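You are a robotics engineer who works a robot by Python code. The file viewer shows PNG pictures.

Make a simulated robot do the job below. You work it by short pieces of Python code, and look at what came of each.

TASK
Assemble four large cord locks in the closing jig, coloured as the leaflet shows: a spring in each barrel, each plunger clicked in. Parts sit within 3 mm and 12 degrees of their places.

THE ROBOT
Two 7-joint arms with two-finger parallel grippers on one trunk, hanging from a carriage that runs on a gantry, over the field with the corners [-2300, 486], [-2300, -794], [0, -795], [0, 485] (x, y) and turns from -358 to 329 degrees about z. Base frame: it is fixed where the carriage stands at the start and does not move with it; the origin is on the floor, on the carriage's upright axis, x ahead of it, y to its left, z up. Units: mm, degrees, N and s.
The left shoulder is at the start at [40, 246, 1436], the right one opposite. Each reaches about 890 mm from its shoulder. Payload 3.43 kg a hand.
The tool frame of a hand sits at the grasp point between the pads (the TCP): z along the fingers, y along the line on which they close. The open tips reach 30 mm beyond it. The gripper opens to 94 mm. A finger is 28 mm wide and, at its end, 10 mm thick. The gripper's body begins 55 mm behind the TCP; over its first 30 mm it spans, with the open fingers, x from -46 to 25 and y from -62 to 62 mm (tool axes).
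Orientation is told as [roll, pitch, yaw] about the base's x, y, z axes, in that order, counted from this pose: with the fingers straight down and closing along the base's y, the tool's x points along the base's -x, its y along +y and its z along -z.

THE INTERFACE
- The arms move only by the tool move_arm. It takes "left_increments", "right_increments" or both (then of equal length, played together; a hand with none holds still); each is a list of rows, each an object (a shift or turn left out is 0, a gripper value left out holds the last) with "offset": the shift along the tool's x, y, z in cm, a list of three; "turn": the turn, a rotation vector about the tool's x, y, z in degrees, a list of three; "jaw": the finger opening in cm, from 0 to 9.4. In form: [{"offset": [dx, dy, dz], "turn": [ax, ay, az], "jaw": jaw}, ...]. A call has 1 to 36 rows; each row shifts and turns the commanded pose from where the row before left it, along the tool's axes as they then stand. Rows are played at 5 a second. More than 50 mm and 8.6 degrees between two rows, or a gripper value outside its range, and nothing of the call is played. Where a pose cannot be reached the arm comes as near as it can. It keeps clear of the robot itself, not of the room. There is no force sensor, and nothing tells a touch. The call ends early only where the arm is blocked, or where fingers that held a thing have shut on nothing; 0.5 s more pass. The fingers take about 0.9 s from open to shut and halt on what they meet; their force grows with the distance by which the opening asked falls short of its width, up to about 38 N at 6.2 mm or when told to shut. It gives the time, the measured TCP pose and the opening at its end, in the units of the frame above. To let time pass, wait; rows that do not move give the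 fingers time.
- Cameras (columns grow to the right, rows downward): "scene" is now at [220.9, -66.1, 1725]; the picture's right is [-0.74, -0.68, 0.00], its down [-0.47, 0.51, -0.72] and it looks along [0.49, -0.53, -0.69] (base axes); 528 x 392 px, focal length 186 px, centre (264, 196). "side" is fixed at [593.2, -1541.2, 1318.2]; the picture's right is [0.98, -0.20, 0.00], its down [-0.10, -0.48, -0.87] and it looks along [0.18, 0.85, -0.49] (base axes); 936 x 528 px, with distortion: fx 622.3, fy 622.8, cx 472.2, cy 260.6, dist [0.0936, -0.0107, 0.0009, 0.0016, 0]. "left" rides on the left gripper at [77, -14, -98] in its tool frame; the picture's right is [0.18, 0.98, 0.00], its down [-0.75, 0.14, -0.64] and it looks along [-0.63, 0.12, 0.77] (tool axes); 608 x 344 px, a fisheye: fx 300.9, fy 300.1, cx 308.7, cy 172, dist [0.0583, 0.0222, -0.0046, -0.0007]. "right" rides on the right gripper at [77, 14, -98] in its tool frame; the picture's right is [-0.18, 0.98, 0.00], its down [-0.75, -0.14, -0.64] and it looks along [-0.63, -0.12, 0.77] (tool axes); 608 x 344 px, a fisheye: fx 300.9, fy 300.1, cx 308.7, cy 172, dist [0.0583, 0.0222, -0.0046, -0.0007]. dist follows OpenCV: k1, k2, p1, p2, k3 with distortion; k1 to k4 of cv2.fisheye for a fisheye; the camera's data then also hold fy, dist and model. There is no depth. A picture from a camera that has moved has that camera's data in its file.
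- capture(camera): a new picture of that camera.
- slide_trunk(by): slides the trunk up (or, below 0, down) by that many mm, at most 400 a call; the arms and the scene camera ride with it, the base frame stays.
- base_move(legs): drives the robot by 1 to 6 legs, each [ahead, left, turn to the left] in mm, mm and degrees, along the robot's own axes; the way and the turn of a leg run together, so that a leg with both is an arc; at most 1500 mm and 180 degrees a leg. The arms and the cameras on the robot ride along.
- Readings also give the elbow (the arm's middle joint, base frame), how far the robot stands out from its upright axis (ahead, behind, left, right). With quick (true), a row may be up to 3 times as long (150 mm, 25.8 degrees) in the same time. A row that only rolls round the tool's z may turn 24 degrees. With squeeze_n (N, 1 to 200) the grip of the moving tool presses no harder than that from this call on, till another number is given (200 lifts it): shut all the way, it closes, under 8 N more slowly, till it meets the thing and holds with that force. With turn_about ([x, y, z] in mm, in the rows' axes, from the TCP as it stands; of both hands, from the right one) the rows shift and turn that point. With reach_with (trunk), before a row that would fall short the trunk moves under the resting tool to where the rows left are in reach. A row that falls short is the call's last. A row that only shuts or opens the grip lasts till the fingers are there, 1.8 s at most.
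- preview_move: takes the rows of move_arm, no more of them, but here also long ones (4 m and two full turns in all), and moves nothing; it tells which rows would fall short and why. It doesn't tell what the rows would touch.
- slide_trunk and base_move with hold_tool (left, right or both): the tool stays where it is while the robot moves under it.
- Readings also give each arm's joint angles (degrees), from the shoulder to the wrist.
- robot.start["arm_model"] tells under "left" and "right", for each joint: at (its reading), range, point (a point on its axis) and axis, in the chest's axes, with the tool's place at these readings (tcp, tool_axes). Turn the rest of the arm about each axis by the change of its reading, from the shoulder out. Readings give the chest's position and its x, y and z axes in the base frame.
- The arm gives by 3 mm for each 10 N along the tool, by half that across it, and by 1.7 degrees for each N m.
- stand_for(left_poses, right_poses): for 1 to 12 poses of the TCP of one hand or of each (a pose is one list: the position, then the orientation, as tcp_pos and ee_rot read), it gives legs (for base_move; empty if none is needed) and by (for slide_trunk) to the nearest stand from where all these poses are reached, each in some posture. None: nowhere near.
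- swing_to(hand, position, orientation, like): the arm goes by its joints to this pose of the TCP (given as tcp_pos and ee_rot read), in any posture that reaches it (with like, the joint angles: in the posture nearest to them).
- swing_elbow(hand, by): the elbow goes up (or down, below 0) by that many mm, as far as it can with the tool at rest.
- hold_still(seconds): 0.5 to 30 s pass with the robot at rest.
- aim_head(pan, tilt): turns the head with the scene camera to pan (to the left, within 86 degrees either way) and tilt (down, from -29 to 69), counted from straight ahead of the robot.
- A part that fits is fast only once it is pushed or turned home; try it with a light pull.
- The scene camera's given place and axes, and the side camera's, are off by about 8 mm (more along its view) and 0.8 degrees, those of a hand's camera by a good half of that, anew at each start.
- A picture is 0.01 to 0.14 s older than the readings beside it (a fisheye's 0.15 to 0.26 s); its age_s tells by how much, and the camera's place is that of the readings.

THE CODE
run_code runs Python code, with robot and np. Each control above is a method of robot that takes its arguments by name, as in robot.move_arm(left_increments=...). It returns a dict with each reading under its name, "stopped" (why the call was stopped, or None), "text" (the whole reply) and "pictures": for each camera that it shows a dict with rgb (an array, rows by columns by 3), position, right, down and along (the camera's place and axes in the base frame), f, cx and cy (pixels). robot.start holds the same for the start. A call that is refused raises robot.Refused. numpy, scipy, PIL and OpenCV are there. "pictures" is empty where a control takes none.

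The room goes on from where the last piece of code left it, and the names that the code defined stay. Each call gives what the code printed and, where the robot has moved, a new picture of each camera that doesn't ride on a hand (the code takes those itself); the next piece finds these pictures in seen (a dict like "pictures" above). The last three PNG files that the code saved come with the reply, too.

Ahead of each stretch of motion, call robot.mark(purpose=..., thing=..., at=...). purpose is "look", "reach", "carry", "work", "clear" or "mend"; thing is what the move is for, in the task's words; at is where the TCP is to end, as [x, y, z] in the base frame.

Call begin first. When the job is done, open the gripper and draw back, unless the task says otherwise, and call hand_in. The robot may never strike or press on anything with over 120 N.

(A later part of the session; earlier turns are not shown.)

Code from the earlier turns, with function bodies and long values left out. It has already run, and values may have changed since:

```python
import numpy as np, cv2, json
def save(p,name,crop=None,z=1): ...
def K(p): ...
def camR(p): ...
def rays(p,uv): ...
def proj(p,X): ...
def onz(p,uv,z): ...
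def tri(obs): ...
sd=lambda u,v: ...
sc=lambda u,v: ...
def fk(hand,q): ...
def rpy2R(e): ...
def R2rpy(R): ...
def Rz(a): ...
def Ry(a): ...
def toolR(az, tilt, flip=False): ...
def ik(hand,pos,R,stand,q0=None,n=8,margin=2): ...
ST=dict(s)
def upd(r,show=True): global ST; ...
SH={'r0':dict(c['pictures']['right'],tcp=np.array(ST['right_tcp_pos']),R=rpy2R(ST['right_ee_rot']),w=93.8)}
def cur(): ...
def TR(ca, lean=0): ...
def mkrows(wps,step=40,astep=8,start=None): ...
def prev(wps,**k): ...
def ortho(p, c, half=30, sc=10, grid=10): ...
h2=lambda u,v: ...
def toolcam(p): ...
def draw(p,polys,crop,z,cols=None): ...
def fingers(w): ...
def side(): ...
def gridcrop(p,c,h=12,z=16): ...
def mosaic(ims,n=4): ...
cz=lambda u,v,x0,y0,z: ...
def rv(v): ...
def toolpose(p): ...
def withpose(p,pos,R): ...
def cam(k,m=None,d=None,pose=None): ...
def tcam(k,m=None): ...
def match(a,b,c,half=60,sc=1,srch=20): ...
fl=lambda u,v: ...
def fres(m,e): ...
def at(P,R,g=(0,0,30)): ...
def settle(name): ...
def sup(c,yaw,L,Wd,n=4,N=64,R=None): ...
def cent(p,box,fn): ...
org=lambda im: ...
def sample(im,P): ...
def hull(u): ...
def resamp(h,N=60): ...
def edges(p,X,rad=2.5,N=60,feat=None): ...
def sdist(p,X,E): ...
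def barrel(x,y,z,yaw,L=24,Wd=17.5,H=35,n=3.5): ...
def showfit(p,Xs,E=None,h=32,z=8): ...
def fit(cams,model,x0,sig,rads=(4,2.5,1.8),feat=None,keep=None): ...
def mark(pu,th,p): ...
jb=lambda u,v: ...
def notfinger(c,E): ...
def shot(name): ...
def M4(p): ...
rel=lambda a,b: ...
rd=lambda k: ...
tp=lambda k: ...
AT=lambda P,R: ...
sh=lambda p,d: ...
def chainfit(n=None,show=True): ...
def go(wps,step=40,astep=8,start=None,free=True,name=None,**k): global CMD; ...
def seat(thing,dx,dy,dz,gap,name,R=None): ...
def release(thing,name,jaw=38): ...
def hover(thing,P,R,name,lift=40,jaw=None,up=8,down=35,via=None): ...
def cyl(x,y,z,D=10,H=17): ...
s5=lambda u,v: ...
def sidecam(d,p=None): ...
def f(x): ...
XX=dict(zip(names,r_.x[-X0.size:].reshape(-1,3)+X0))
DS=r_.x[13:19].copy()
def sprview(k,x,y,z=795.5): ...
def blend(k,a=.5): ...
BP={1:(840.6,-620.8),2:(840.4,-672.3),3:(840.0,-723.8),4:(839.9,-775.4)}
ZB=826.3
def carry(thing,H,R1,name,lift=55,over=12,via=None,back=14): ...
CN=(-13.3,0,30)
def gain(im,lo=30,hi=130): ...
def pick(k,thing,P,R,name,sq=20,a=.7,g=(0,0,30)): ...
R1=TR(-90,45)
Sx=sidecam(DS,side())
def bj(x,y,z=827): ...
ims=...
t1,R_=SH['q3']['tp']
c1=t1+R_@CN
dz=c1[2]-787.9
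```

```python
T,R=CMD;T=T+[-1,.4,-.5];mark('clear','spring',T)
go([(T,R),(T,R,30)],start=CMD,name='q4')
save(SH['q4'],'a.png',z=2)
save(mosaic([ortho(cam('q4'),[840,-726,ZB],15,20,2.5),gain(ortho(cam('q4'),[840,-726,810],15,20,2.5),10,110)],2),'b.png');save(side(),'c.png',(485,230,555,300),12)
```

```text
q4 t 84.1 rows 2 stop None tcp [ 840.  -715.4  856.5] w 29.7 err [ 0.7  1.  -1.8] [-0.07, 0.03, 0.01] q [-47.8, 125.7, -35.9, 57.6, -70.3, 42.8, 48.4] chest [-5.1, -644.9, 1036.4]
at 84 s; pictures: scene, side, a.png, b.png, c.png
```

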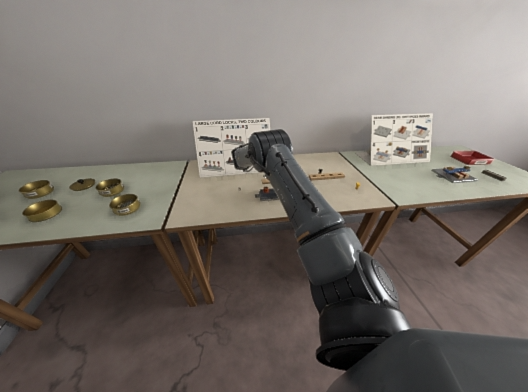

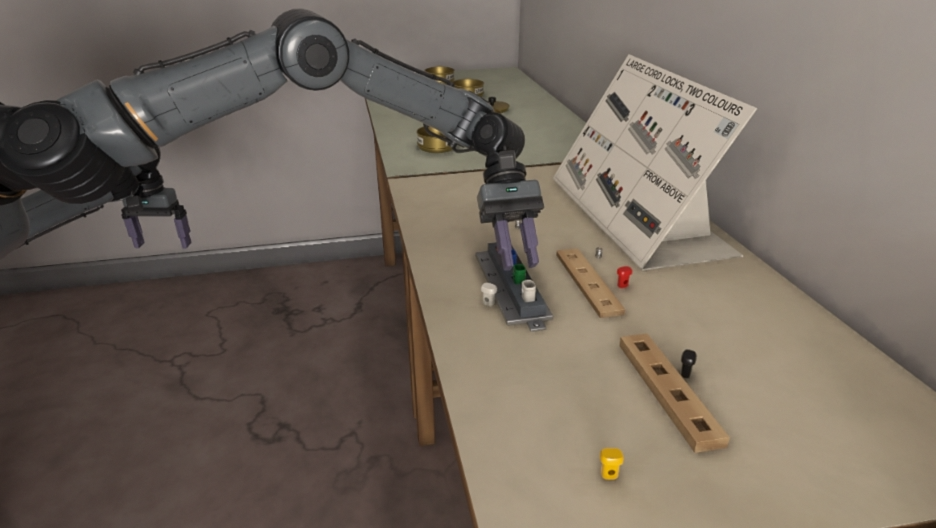

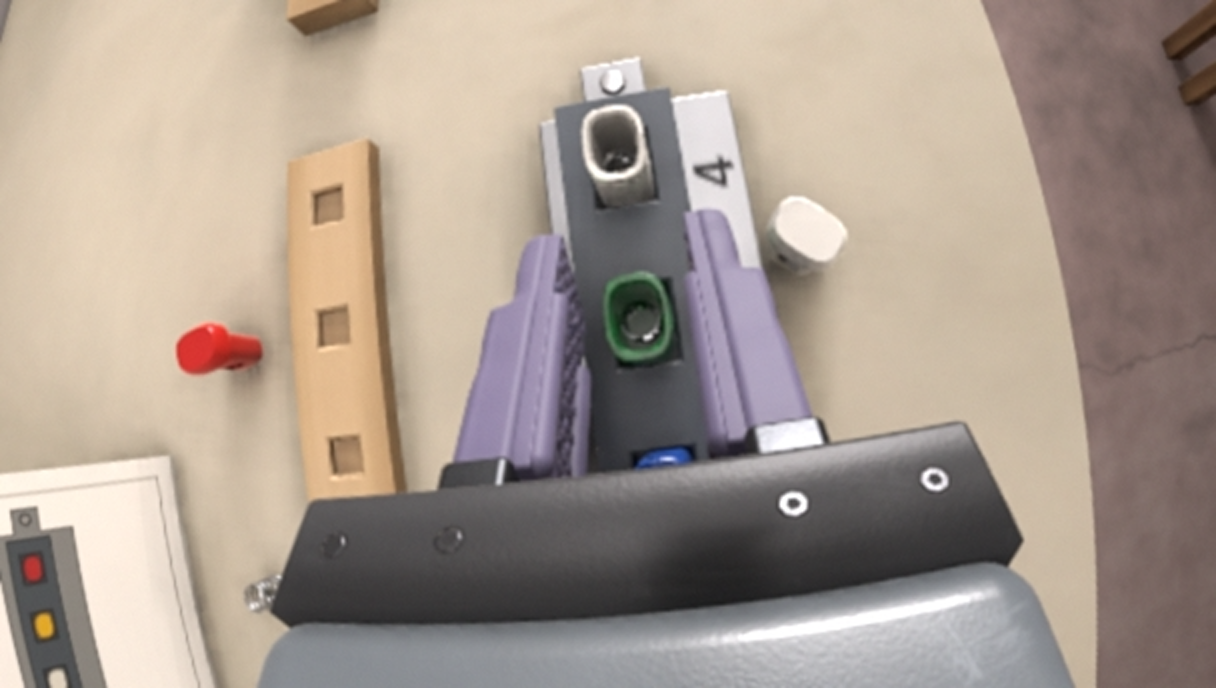

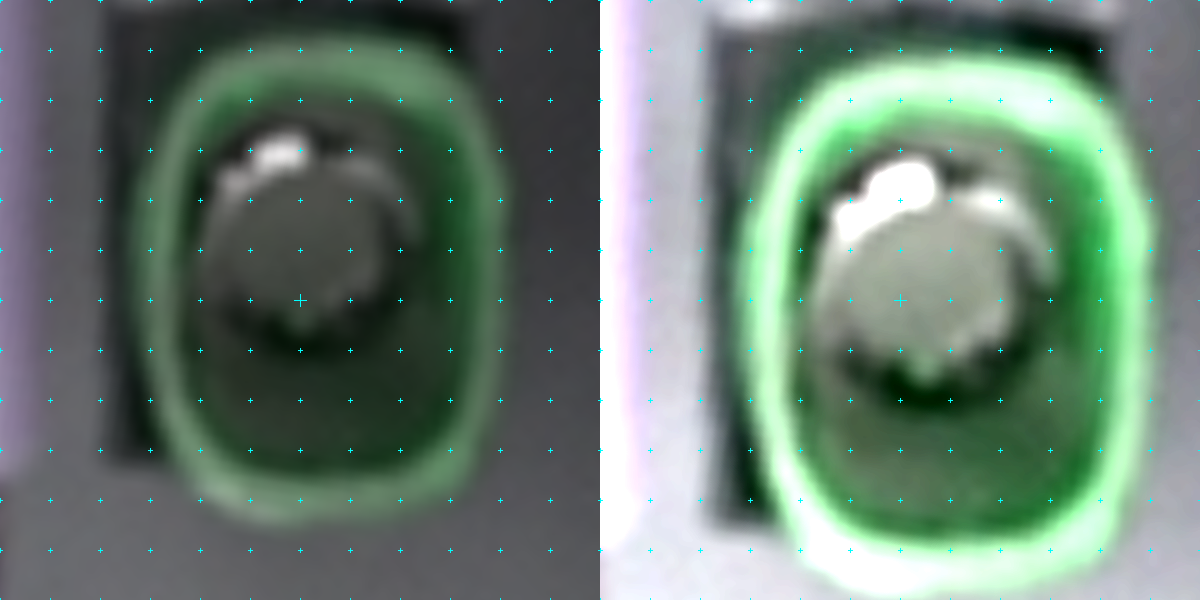

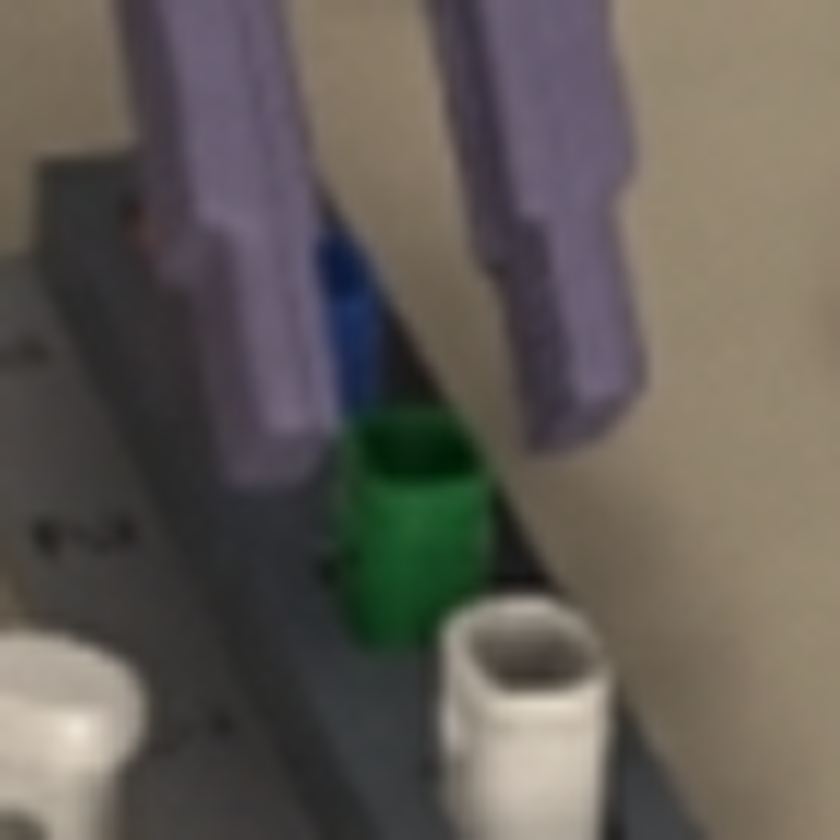

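```python
def hover(thing,P,R,name,lift=40,jaw=None,up=8,down=35,via=None,g=(0,0,30),back=12):
    t,R_=st=chainfit(8,False);H=at(P,R,g);d=(H-t)*[1,1,0];d/=np.linalg.norm(d)
    W=([(t+[0,0,lift*.4],R_)] if lift>20 else [])+[(t+[0,0,lift]+2*d,R_)]+(via or [])+[(H-back*d+[0,0,up],R,jaw),(H+[0,0,3],R),(H,R),(H,R),(H,R)]
    pr=prev(W+[(H-[0,0,down],R)],start=st)
    if 'every row' not in pr['text']: raise RuntimeError('out of reach')
    mark('reach',thing,H);go(W,start=st,name=name);t,R=SH[name]['tp'];print(t+R@g);return SH[name]
R3=TR(-35,45)
save(hover('spring',[1012.2,-640.1,806],R3,'u0',lift=18,up=20,down=20,g=CN),'a.png',z=2);save(sprview('u0',1012.2,-640.1),'b.png')
```

```text
13 every row is in reach
u0 t 86.6 rows 12 stop None tcp [1003.7 -632.5  836.1] w 29.7 err [ 1.2  0.9 -0.5] [-0.36, -0.0, -0.19] q [-58.1, 121.8, -30.7, 43.7, -33.8, 25.6, 24.3] chest [-5.1, -645.0, 1036.4]
[1013.3 -639.5  805.5]
at 87 s; pictures: scene, side, a.png, b.png
```

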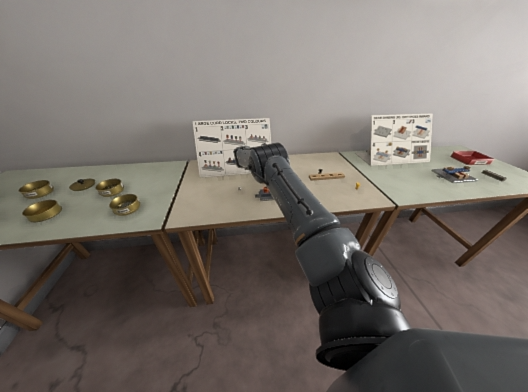

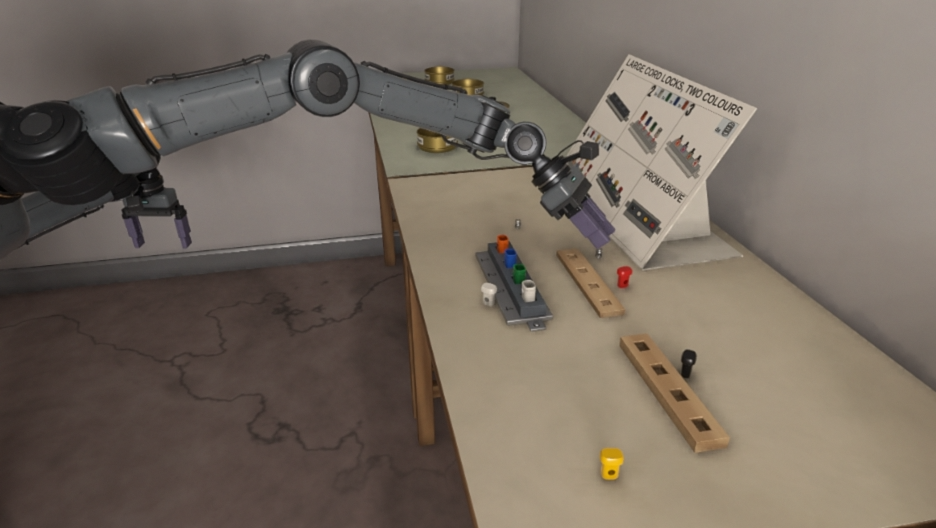

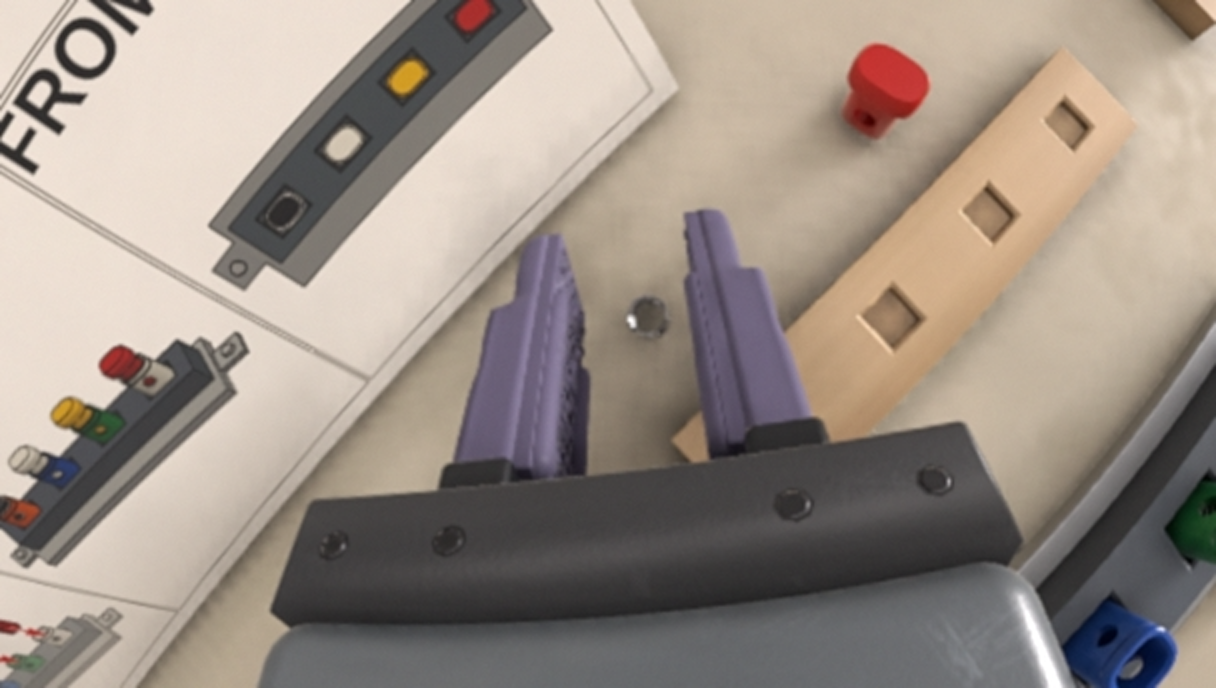

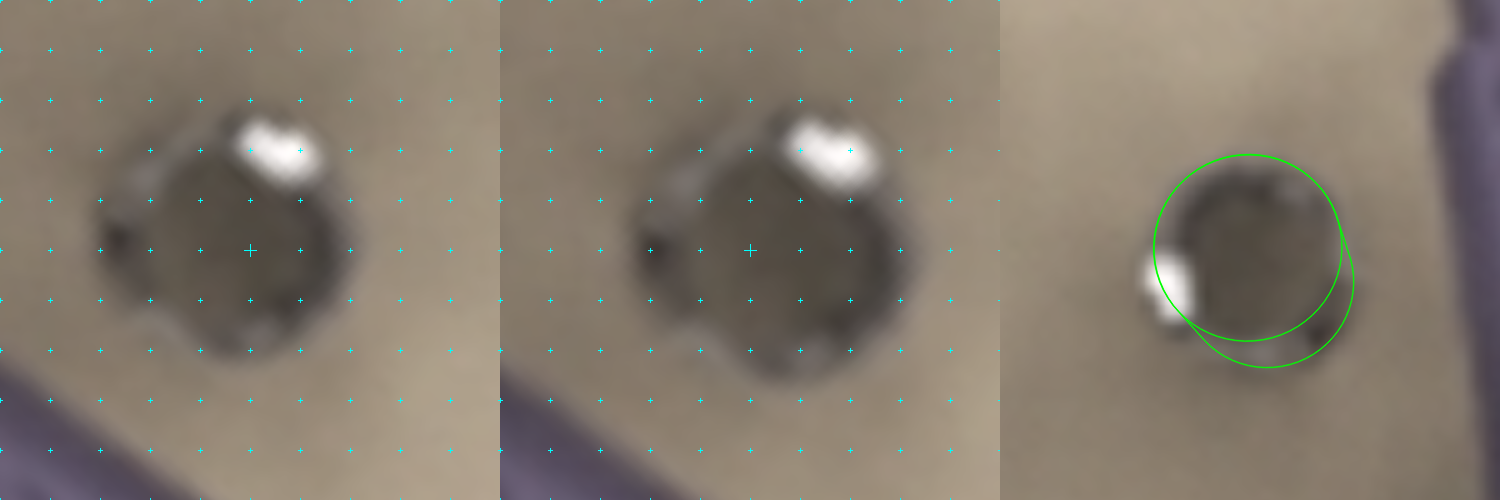

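```python
G=pick('u0','spring',[1011.9,-639.7,787.3],R3,'u1',sq=7,g=CN)
t,R=SH['u1']['tp'];c0=t+R@CN;print(c0)
save(sprview('u1',1011.9,-639.7),'a.png')
if 10.3<ST['right_gripper_width']<12.7:
    R1=TR(-90,45)
    carry('spring',at([840,-675.6,841.5],R1,CN),R1,'u2',lift=52)
    t1,R_=SH['u2']['tp'];c1=t1+R_@CN;dz=c1[2]-c0[2];print(c1,778.5+dz)
    save(mosaic([ortho(cam('u2'),[840,-674.5,z],15,20,2.5) for z in(827,795.5+dz)]+[ortho(cam('u2'),[840,-726,827],15,20,2.5)],3),'b.png');save(side(),'c.png',(475,215,545,285),12)
```

```text
u1 t 89.1 rows 4 stop None tcp [1000.8 -633.2  817.4] w 11.3 err [-1.4 -0.2 -0.5] [-0.21, -0.07, -0.09] q [-60.5, 121.1, -28.7, 43.9, -33.1, 24.2, 25.4] chest [-5.3, -645.0, 1036.4]
[1010.5 -640.1  786.8]
15 every row is in reach
u2 t 92.0 rows 14 stop None tcp [ 841.1 -663.6  872. ] w 11.3 err [ 1.1  0.2 -0.1] [-0.03, 0.16, -0.1] q [-56.8, 131.6, -35.0, 53.0, -69.6, 53.7, 48.8] chest [-5.5, -643.9, 1036.7]
[ 841.  -675.4  841.4] 833.0503212974243
at 92 s; pictures: scene, side, a.png, b.png, c.png
```

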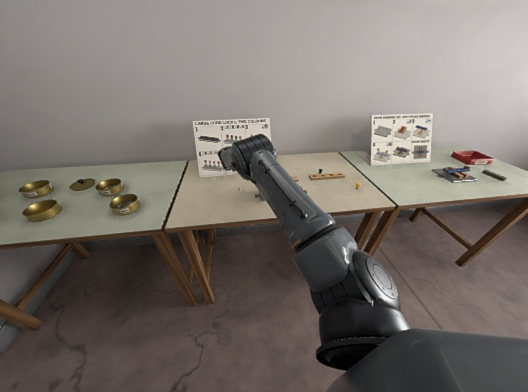

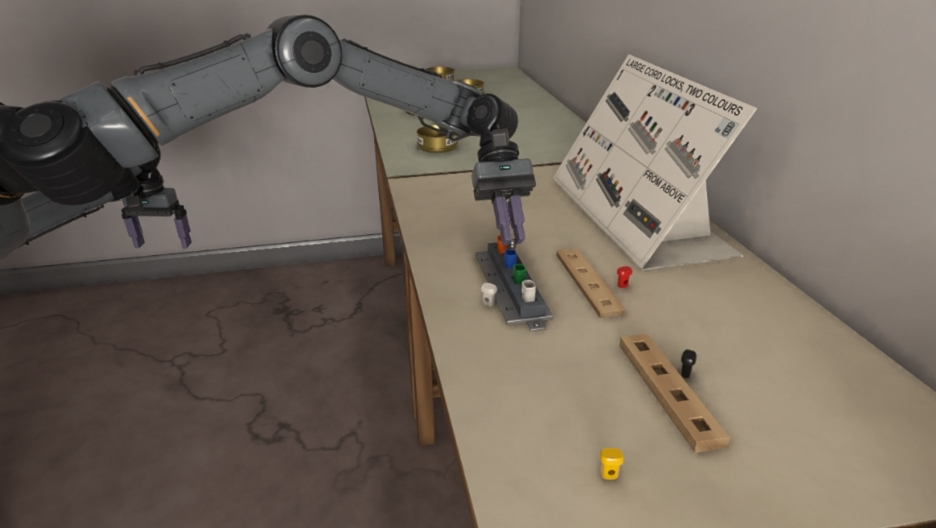

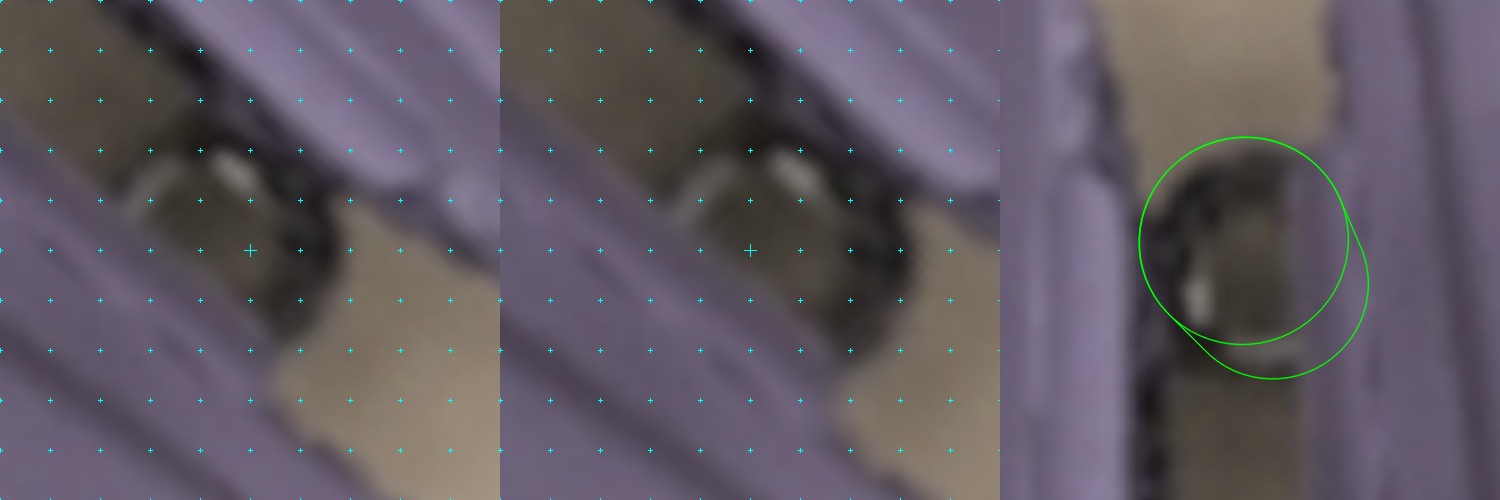

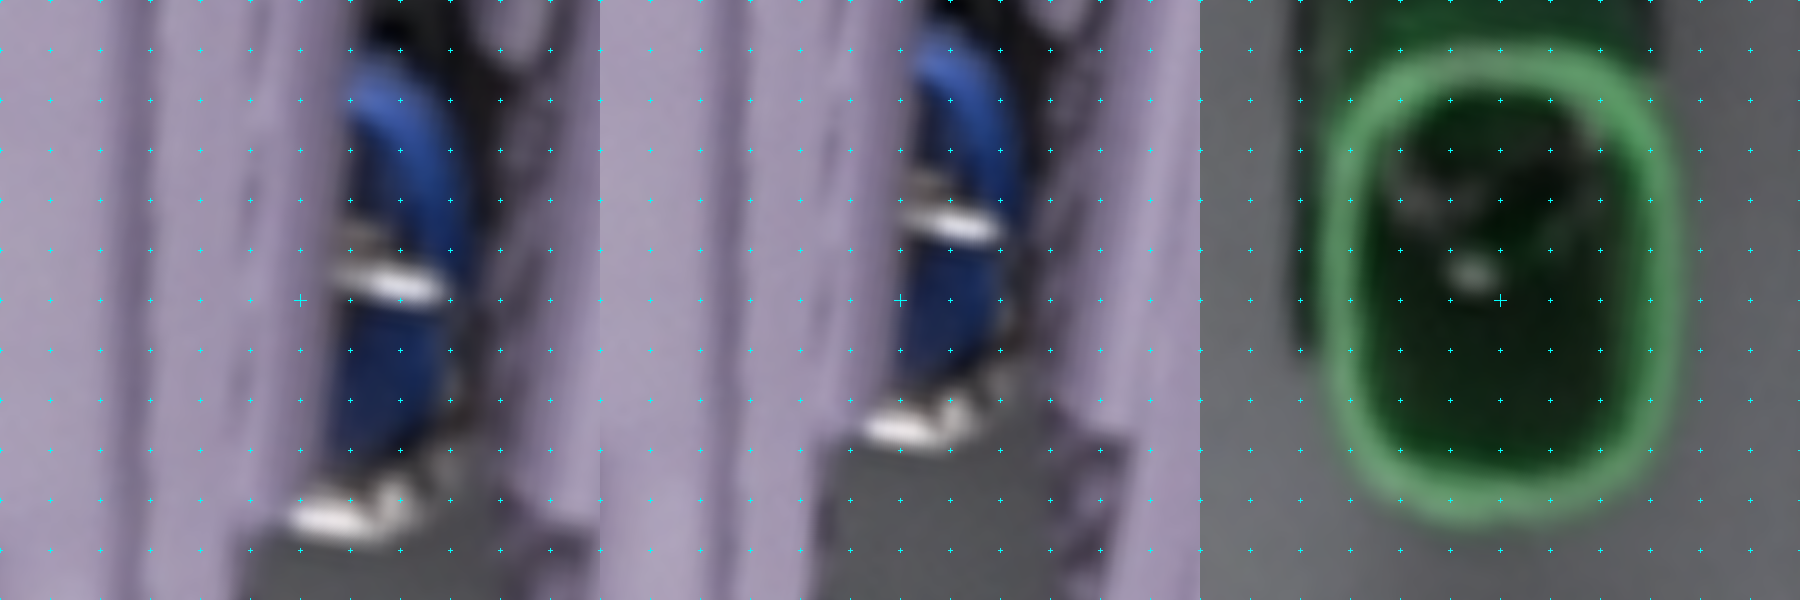

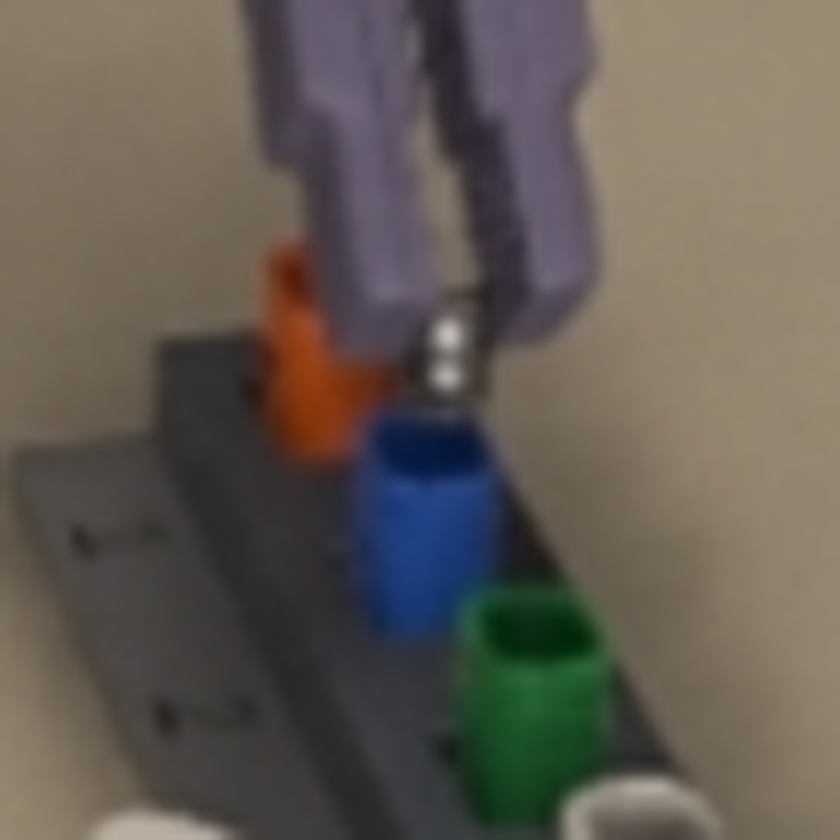

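```python
r=seat('spring',-1.7,1.8,11.9,5.5,'u3')
t1,R_=SH['u3']['tp'];c1=t1+R_@CN;dz=c1[2]-c0[2];print(c1,778.5+dz)
save(mosaic([ortho(cam('u3'),[840,-674.5,z],15,20,2.5) for z in(827,795.5+dz)]+[ortho(cam('u3'),[840,-726,827],15,20,2.5)],3),'b.png');save(side(),'c.png',(475,215,545,285),12)
```

```text
u3 t 93.5 rows 7 stop None tcp [ 839.7 -662.8  861. ] w 11.3 err [ 1.4 -0.8  0.8] [-0.08, 0.18, -0.07] q [-57.5, 131.0, -33.3, 53.5, -69.2, 52.5, 50.2] chest [-5.5, -643.8, 1036.7]
[ 839.6 -674.6  830.4] 822.0683138020439
at 94 s; pictures: scene, side, b.png, c.png
```

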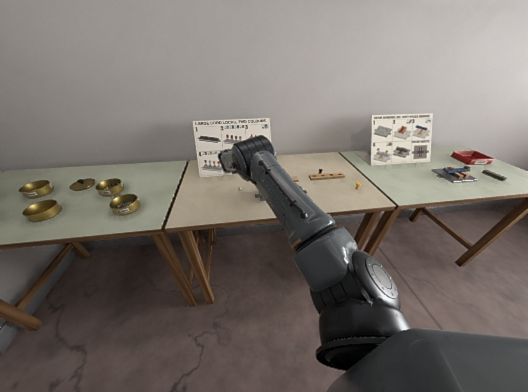

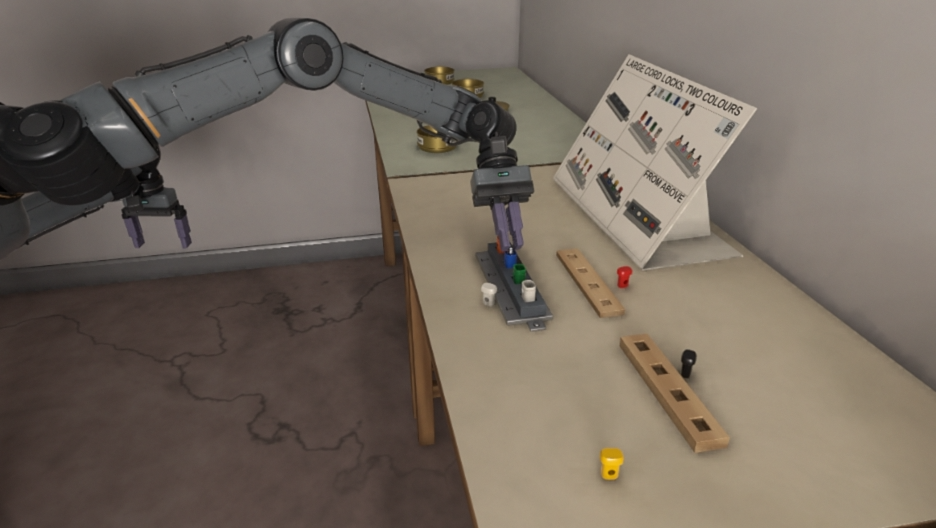

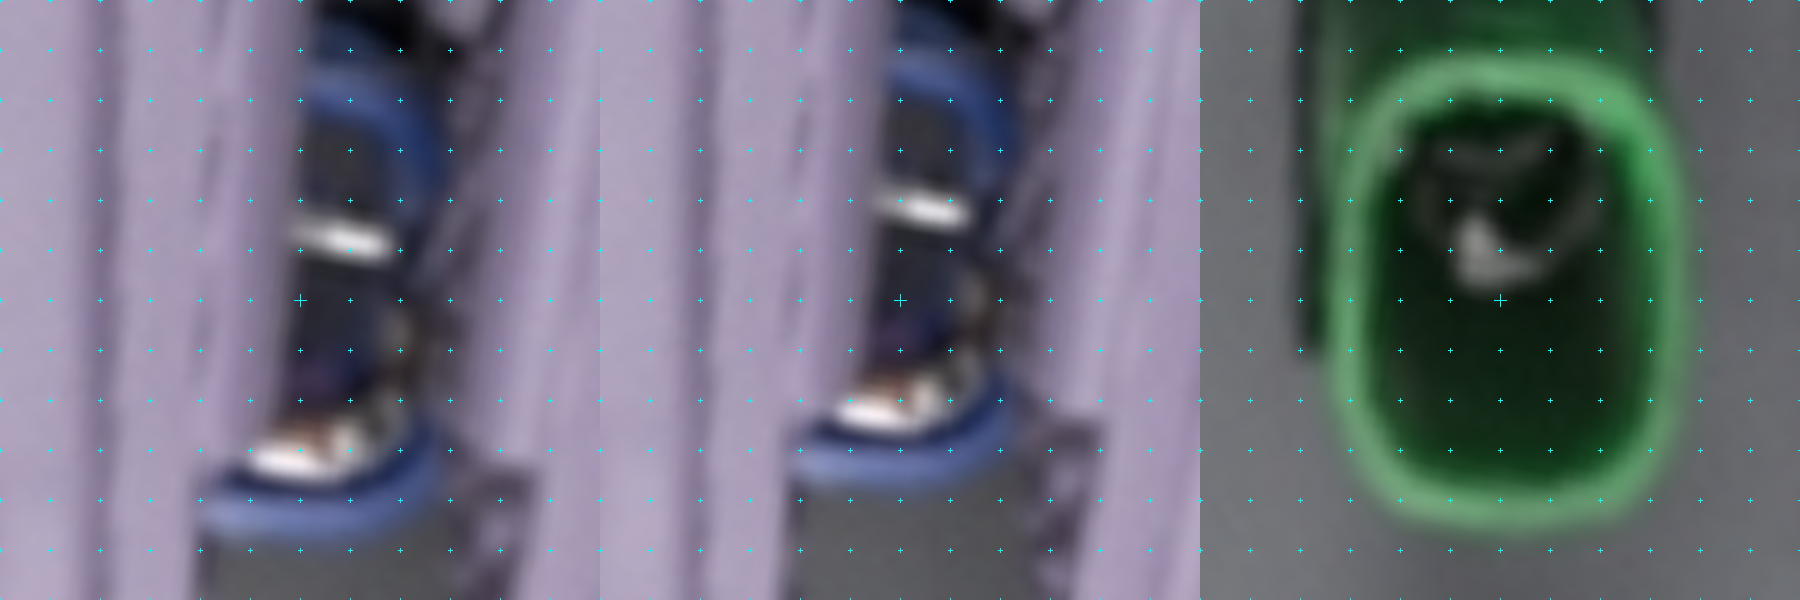

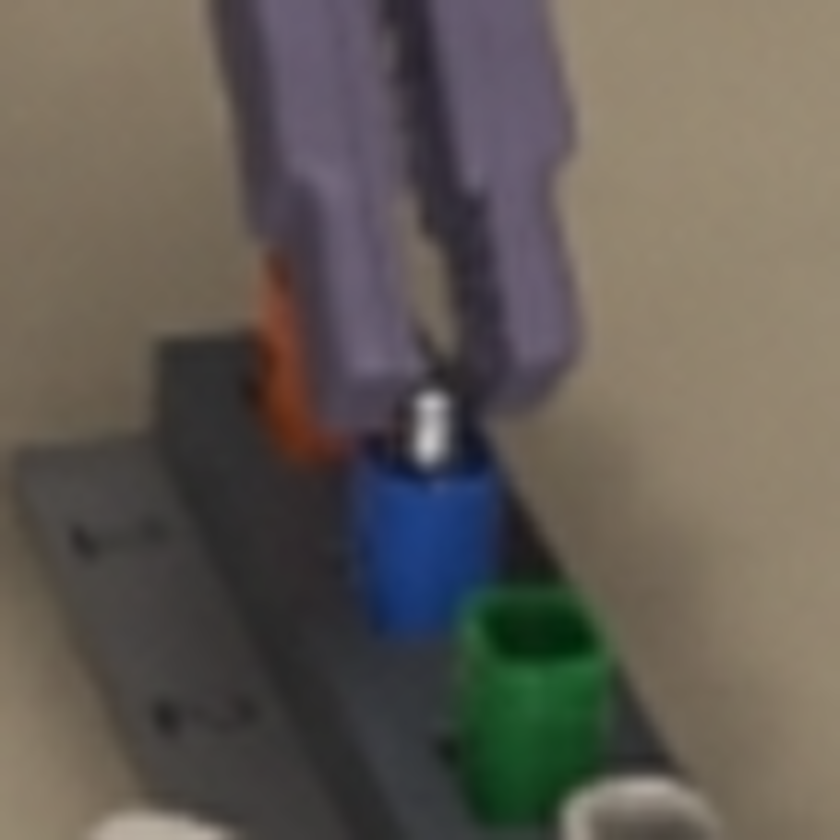

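```python
T,R=CMD;T=T+[0,.2,-1.3];mark('clear','spring',T)
go([(T,R),(T,R,30)],start=CMD,name='u4')
save(mosaic([ortho(cam('u4'),[840,-674.5,827],15,20,2.5),gain(ortho(cam('u4'),[840,-674.5,810],15,20,2.5),10,130)],2),'c.png')
G2=(-9.5,0,30);R3=TR(-50,25)
save(hover('spring',[904.6,-496.3,808],R3,'v0',lift=18,up=28,down=20,g=G2),'a.png',z=2);save(sprview('v0',904.6,-496.3),'b.png')
```

```text
u4 t 94.4 rows 2 stop None tcp [ 839.5 -662.7  859.5] w 30.2 err [ 1.2 -0.9  0.6] [-0.02, 0.16, -0.04] q [-57.7, 130.9, -33.1, 53.5, -69.1, 52.3, 50.4] chest [-5.5, -643.8, 1036.7]
12 every row is in reach
v0 t 96.9 rows 11 stop None tcp [ 900.6 -493.1  837.1] w 30.2 err [-1.4  0.  -2.1] [-0.02, 0.02, -0.02] q [-57.7, 132.3, -20.7, 46.3, -45.4, 48.3, 36.6] chest [-5.6, -643.8, 1036.7]
[ 903.2 -496.3  805.9]
at 97 s; pictures: scene, side, c.png, a.png, b.png
```

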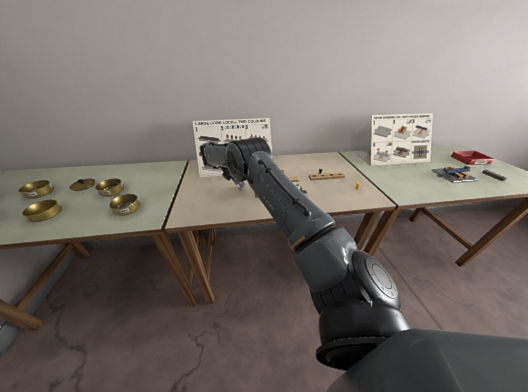

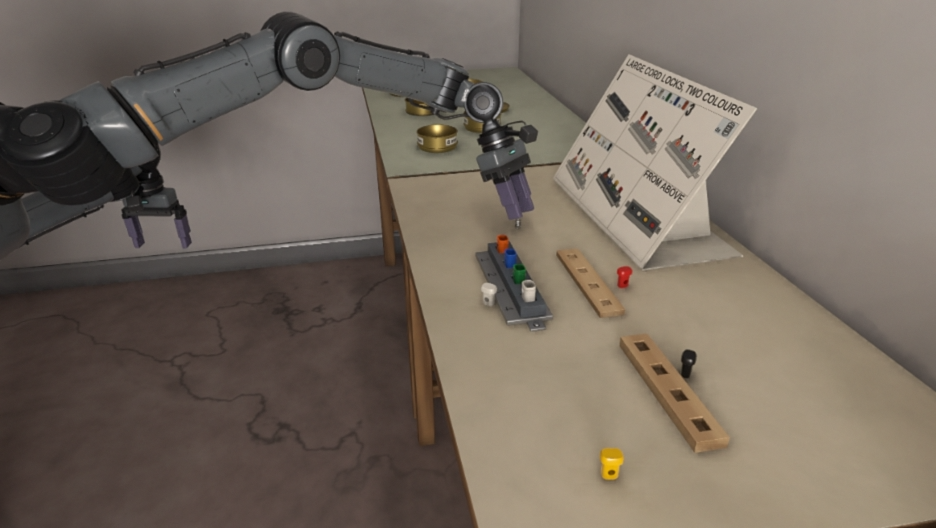

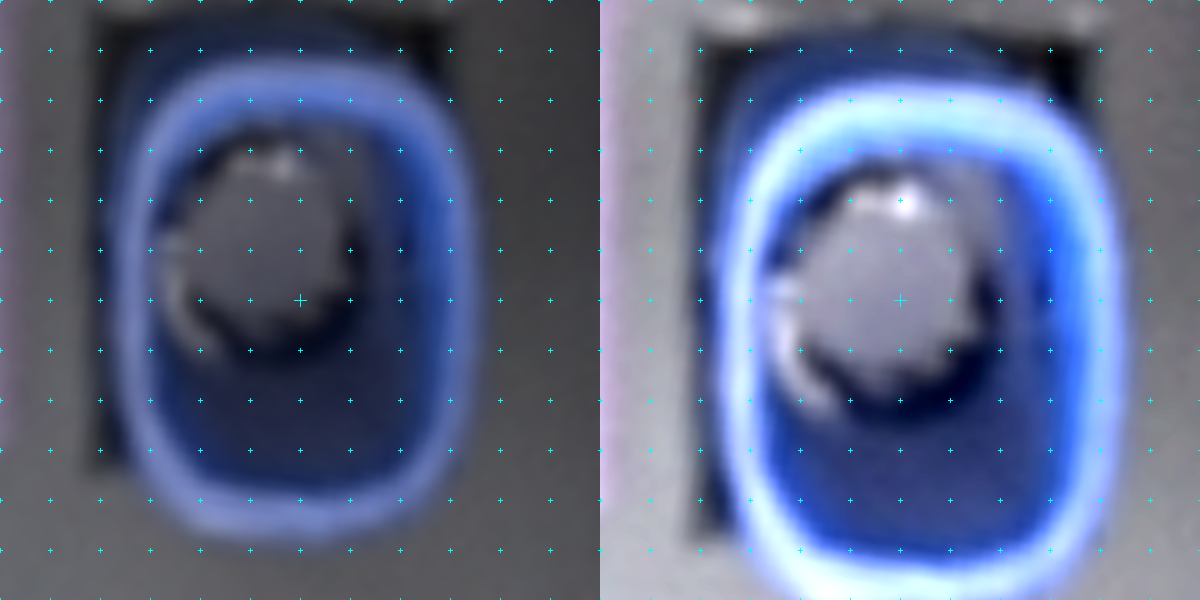

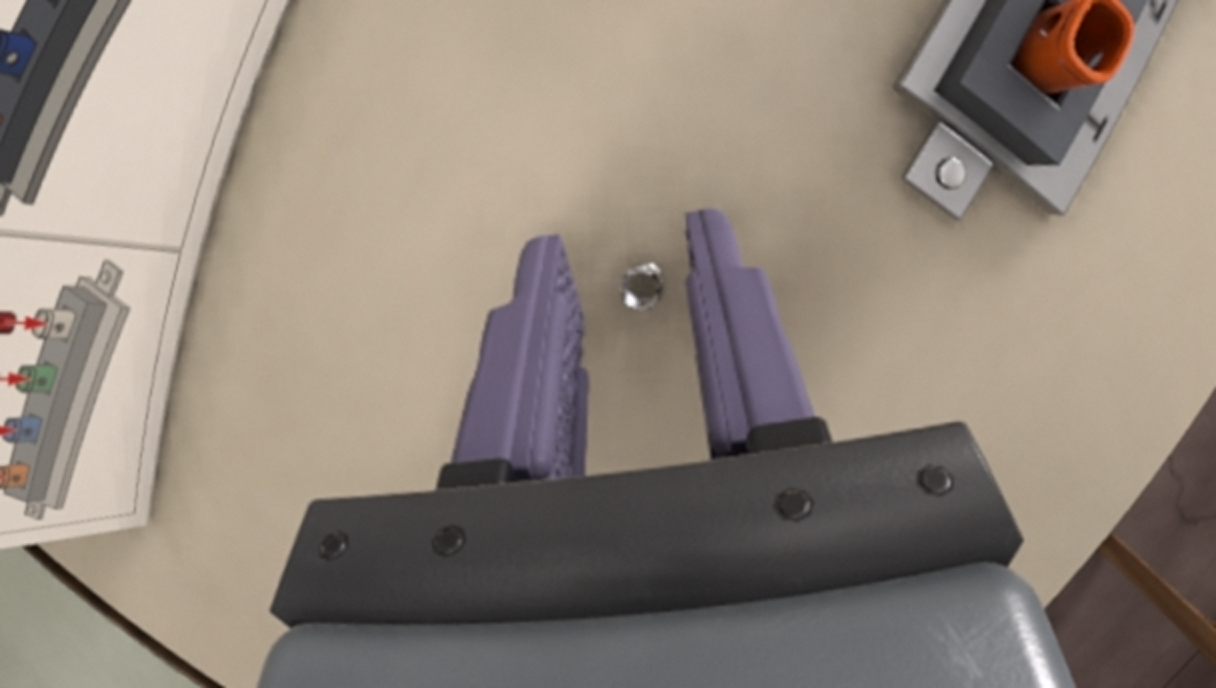

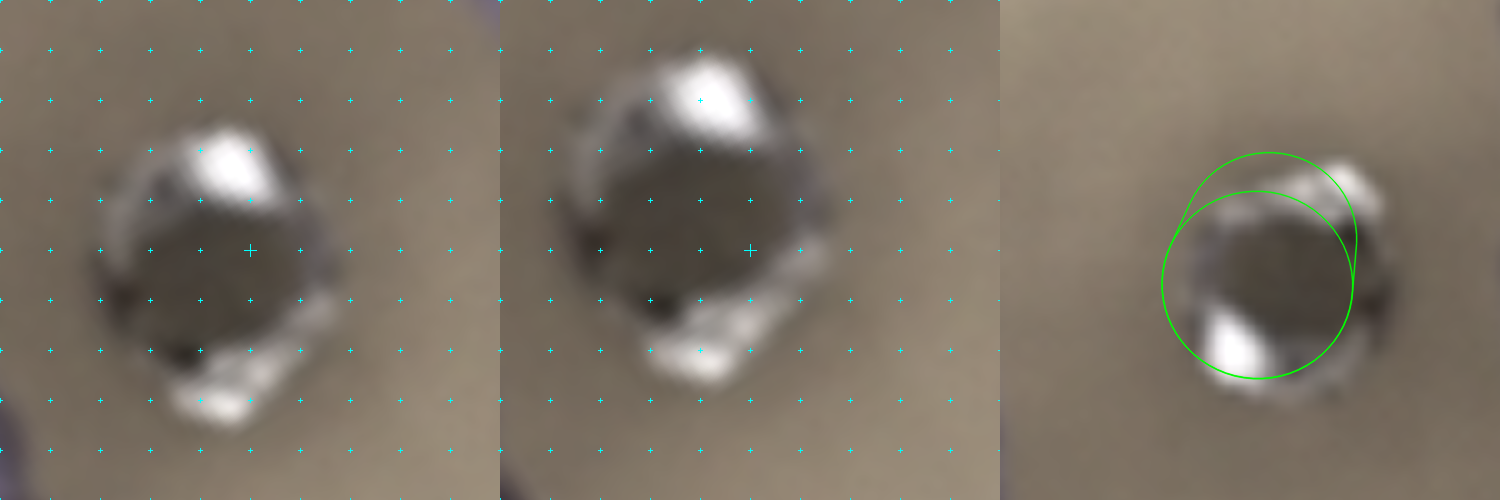

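```python
G=pick('v0','spring',[902.9,-496.5,788.8],R3,'v1',sq=7,g=G2,a=.8)
t,R=SH['v1']['tp'];c0=t+R@G2;print(c0)
save(sprview('v1',902.9,-496.5),'a.png')
if 10.3<ST['right_gripper_width']<12.7:
    R1=TR(-90,25)
    carry('spring',at([840,-622,841.5],R1,G2),R1,'v2',lift=50)
    t1,R_=SH['v2']['tp'];c1=t1+R_@G2;dz=c1[2]-c0[2];print(c1,778.5+dz)
    save(mosaic([ortho(cam('v2'),[840,-622,z],15,20,2.5) for z in(827,795.5+dz)]+[ortho(cam('v2'),[840,-673.5,827],15,20,2.5)],3),'b.png');save(side(),'c.png',(468,200,538,270),12)
```

```text
v1 t 99.5 rows 4 stop None tcp [ 901.9 -494.4  821.1] w 11.5 err [ 1.6 -1.   1.1] [-0.04, 0.04, 0.01] q [-59.5, 131.5, -19.3, 46.2, -44.4, 47.2, 37.6] chest [-5.5, -643.8, 1036.7]
[ 904.5 -497.5  789.9]
13 every row is in reach
v2 t 102.0 rows 12 stop None tcp [ 840.1 -617.2  872.4] w 11.5 err [ 0.1  0.7 -0.3] [-0.06, 0.27, 0.08] q [-39.5, 127.3, -29.6, 54.9, -69.1, 51.0, 49.4] chest [-5.5, -644.0, 1036.7]
[ 840.  -621.3  841.2] 829.8325747767344
at 102 s; pictures: scene, side, a.png, b.png, c.png
```

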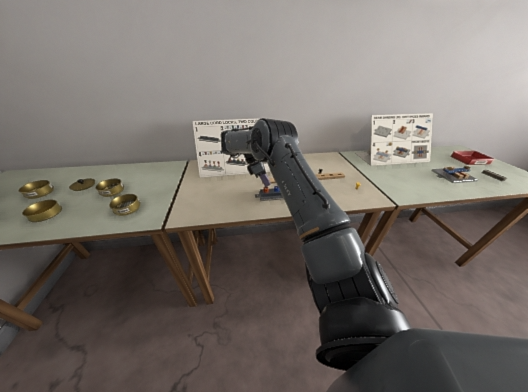

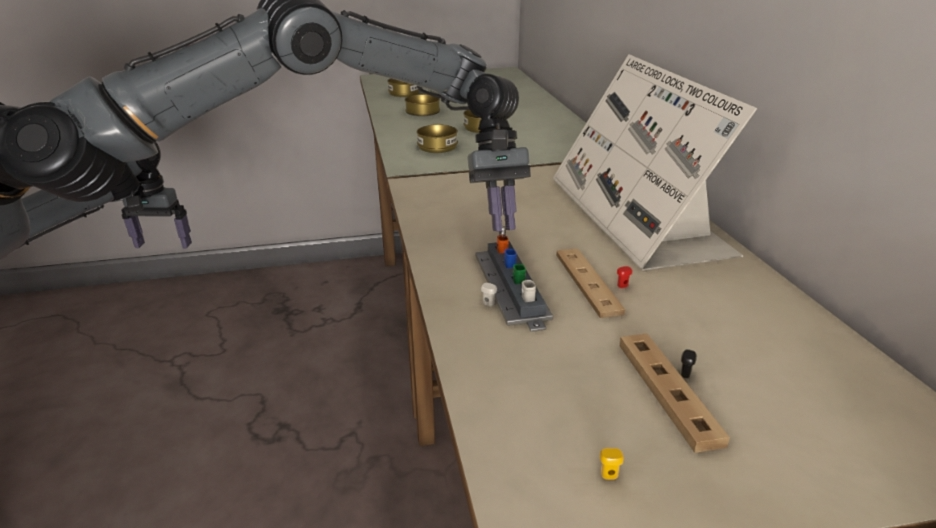

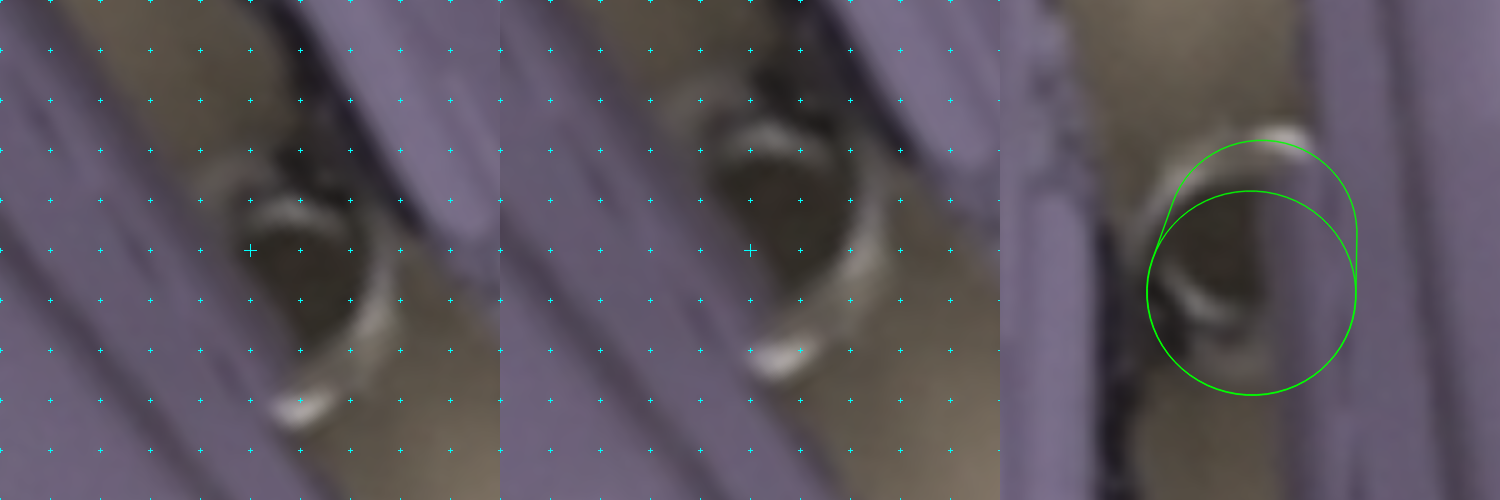

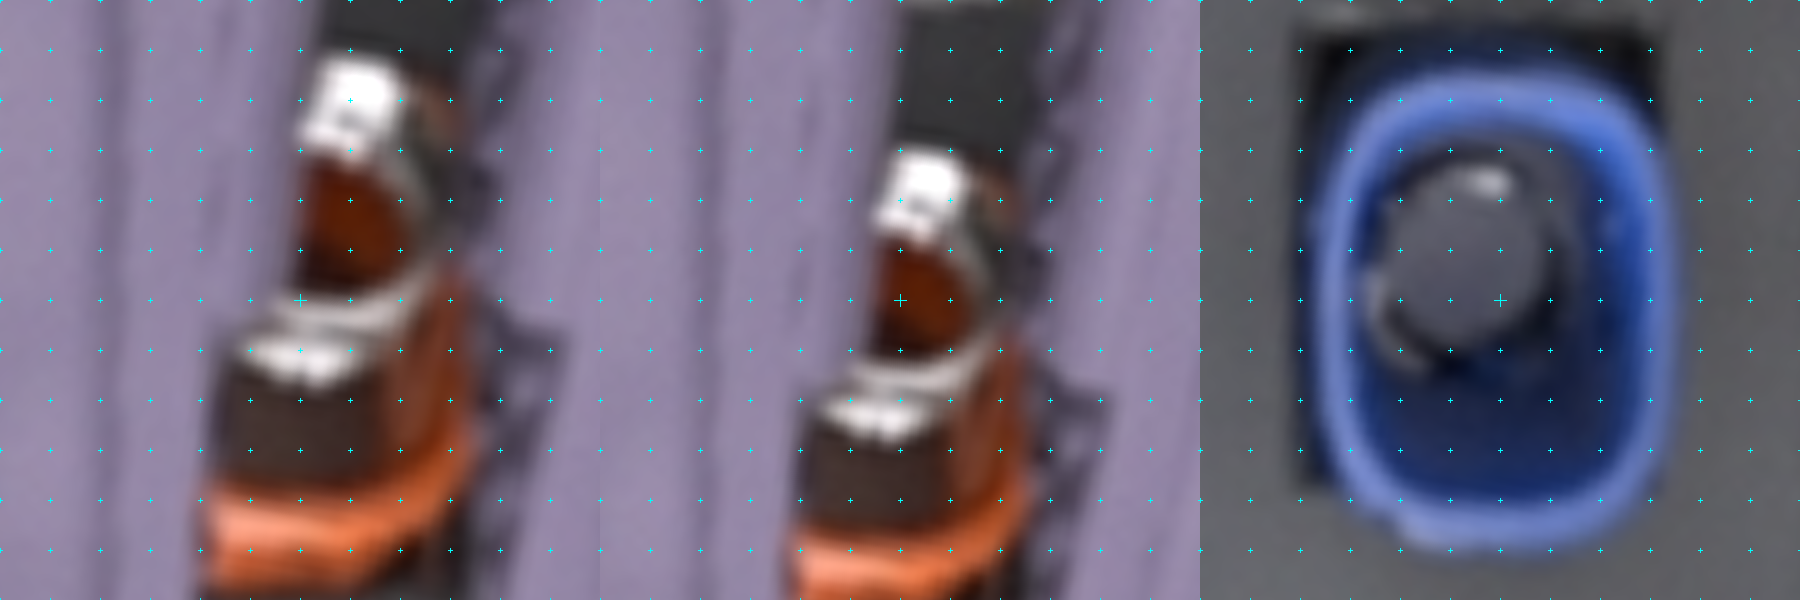

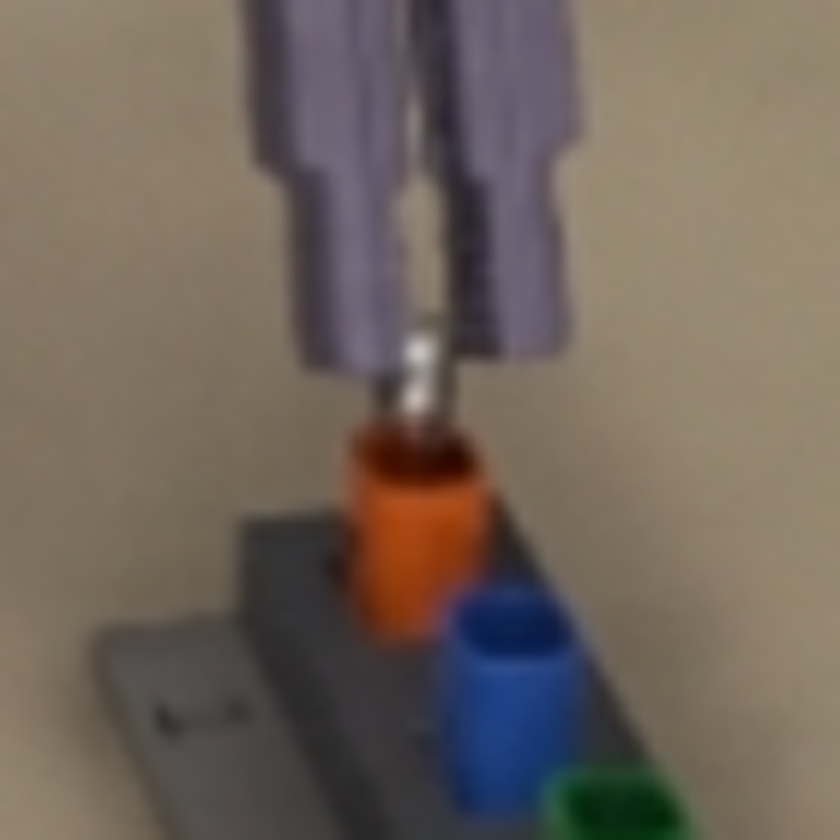

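```python
r=seat('spring',.4,-1.5,11,3,'v3')
t1,R_=SH['v3']['tp'];c1=t1+R_@G2;dz=c1[2]-c0[2];print(c1,778.5+dz)
save(mosaic([ortho(cam('v3'),[840,-622,z],15,20,2.5) for z in(827,795.5+dz)]+[cv2.resize(side()['rgb'][210:260,478:528],(600,600),interpolation=cv2.INTER_CUBIC)],3),'b.png')
S0=sidecam(DS)
PL={'white':[('g4',(833,160)),('w0',(173,119)),('w3',(832,324)),('q4',(807,229))],'red':[('u0',(890,78)),('b2',(38,189)),('q4',(197,349)),('p5',(270,105))]}
for k,o in PL.items(): PL[k]=tri([(cam(a),h2(*u)) for a,u in o]);print(k,PL[k])
zp=PL['white'][0][2]
print('yellow',onz(S0,sd(635,881),zp),'black',onz(S0,sd(867,585),zp),onz(cam('q0'),h2(1192,272),zp))
ims=[ortho(cam(k),PL[n][0],22,9,5) for n,k in(('white','g4'),('white','q4'),('white','w0'),('white','w3'),('red','u0'),('red','b2'))]
ims+=[ortho(cam('q0'),onz(cam('q0'),h2(1192,272),zp)[0],22,9,5),ortho(S0,onz(S0,sd(635,881),zp)[0],22,9,5)]
save(mosaic(ims,4),'a.png')
save(mosaic([gridcrop(S0,sd(*u),20,12) for u in((633,910),(864,608),(267,402))]+[gridcrop(SH['u0'],h2(*u),30,8) for u in((886,90),(110,395))]+[gridcrop(SH['b0'],h2(100,550),30,8)],3),'c.png')
```

```text
v3 t 103.4 rows 6 stop None tcp [ 839.9 -619.6  862.2] w 11.5 err [-0.5 -0.2  0.5] [-0.07, 0.23, 0.08] q [-39.3, 126.2, -28.9, 55.6, -68.6, 49.3, 50.4] chest [-5.5, -643.8, 1036.7]
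[ 839.8 -623.7  831. ] 819.589437757247
white (array([ 786.4, -746. ,  811.6]), [0.3, 0.4, 1.0, 1.0])
red (array([1012.3, -741.6,  808.8]), [1.0, 0.3, 0.8, 0.9])
yellow [[  833.  -1101.1   811.6]] black [[ 997.7 -965.4  811.6]] [[ 998.5 -966.1  811.6]]
at 103 s; pictures: scene, side, b.png, a.png, c.png
```

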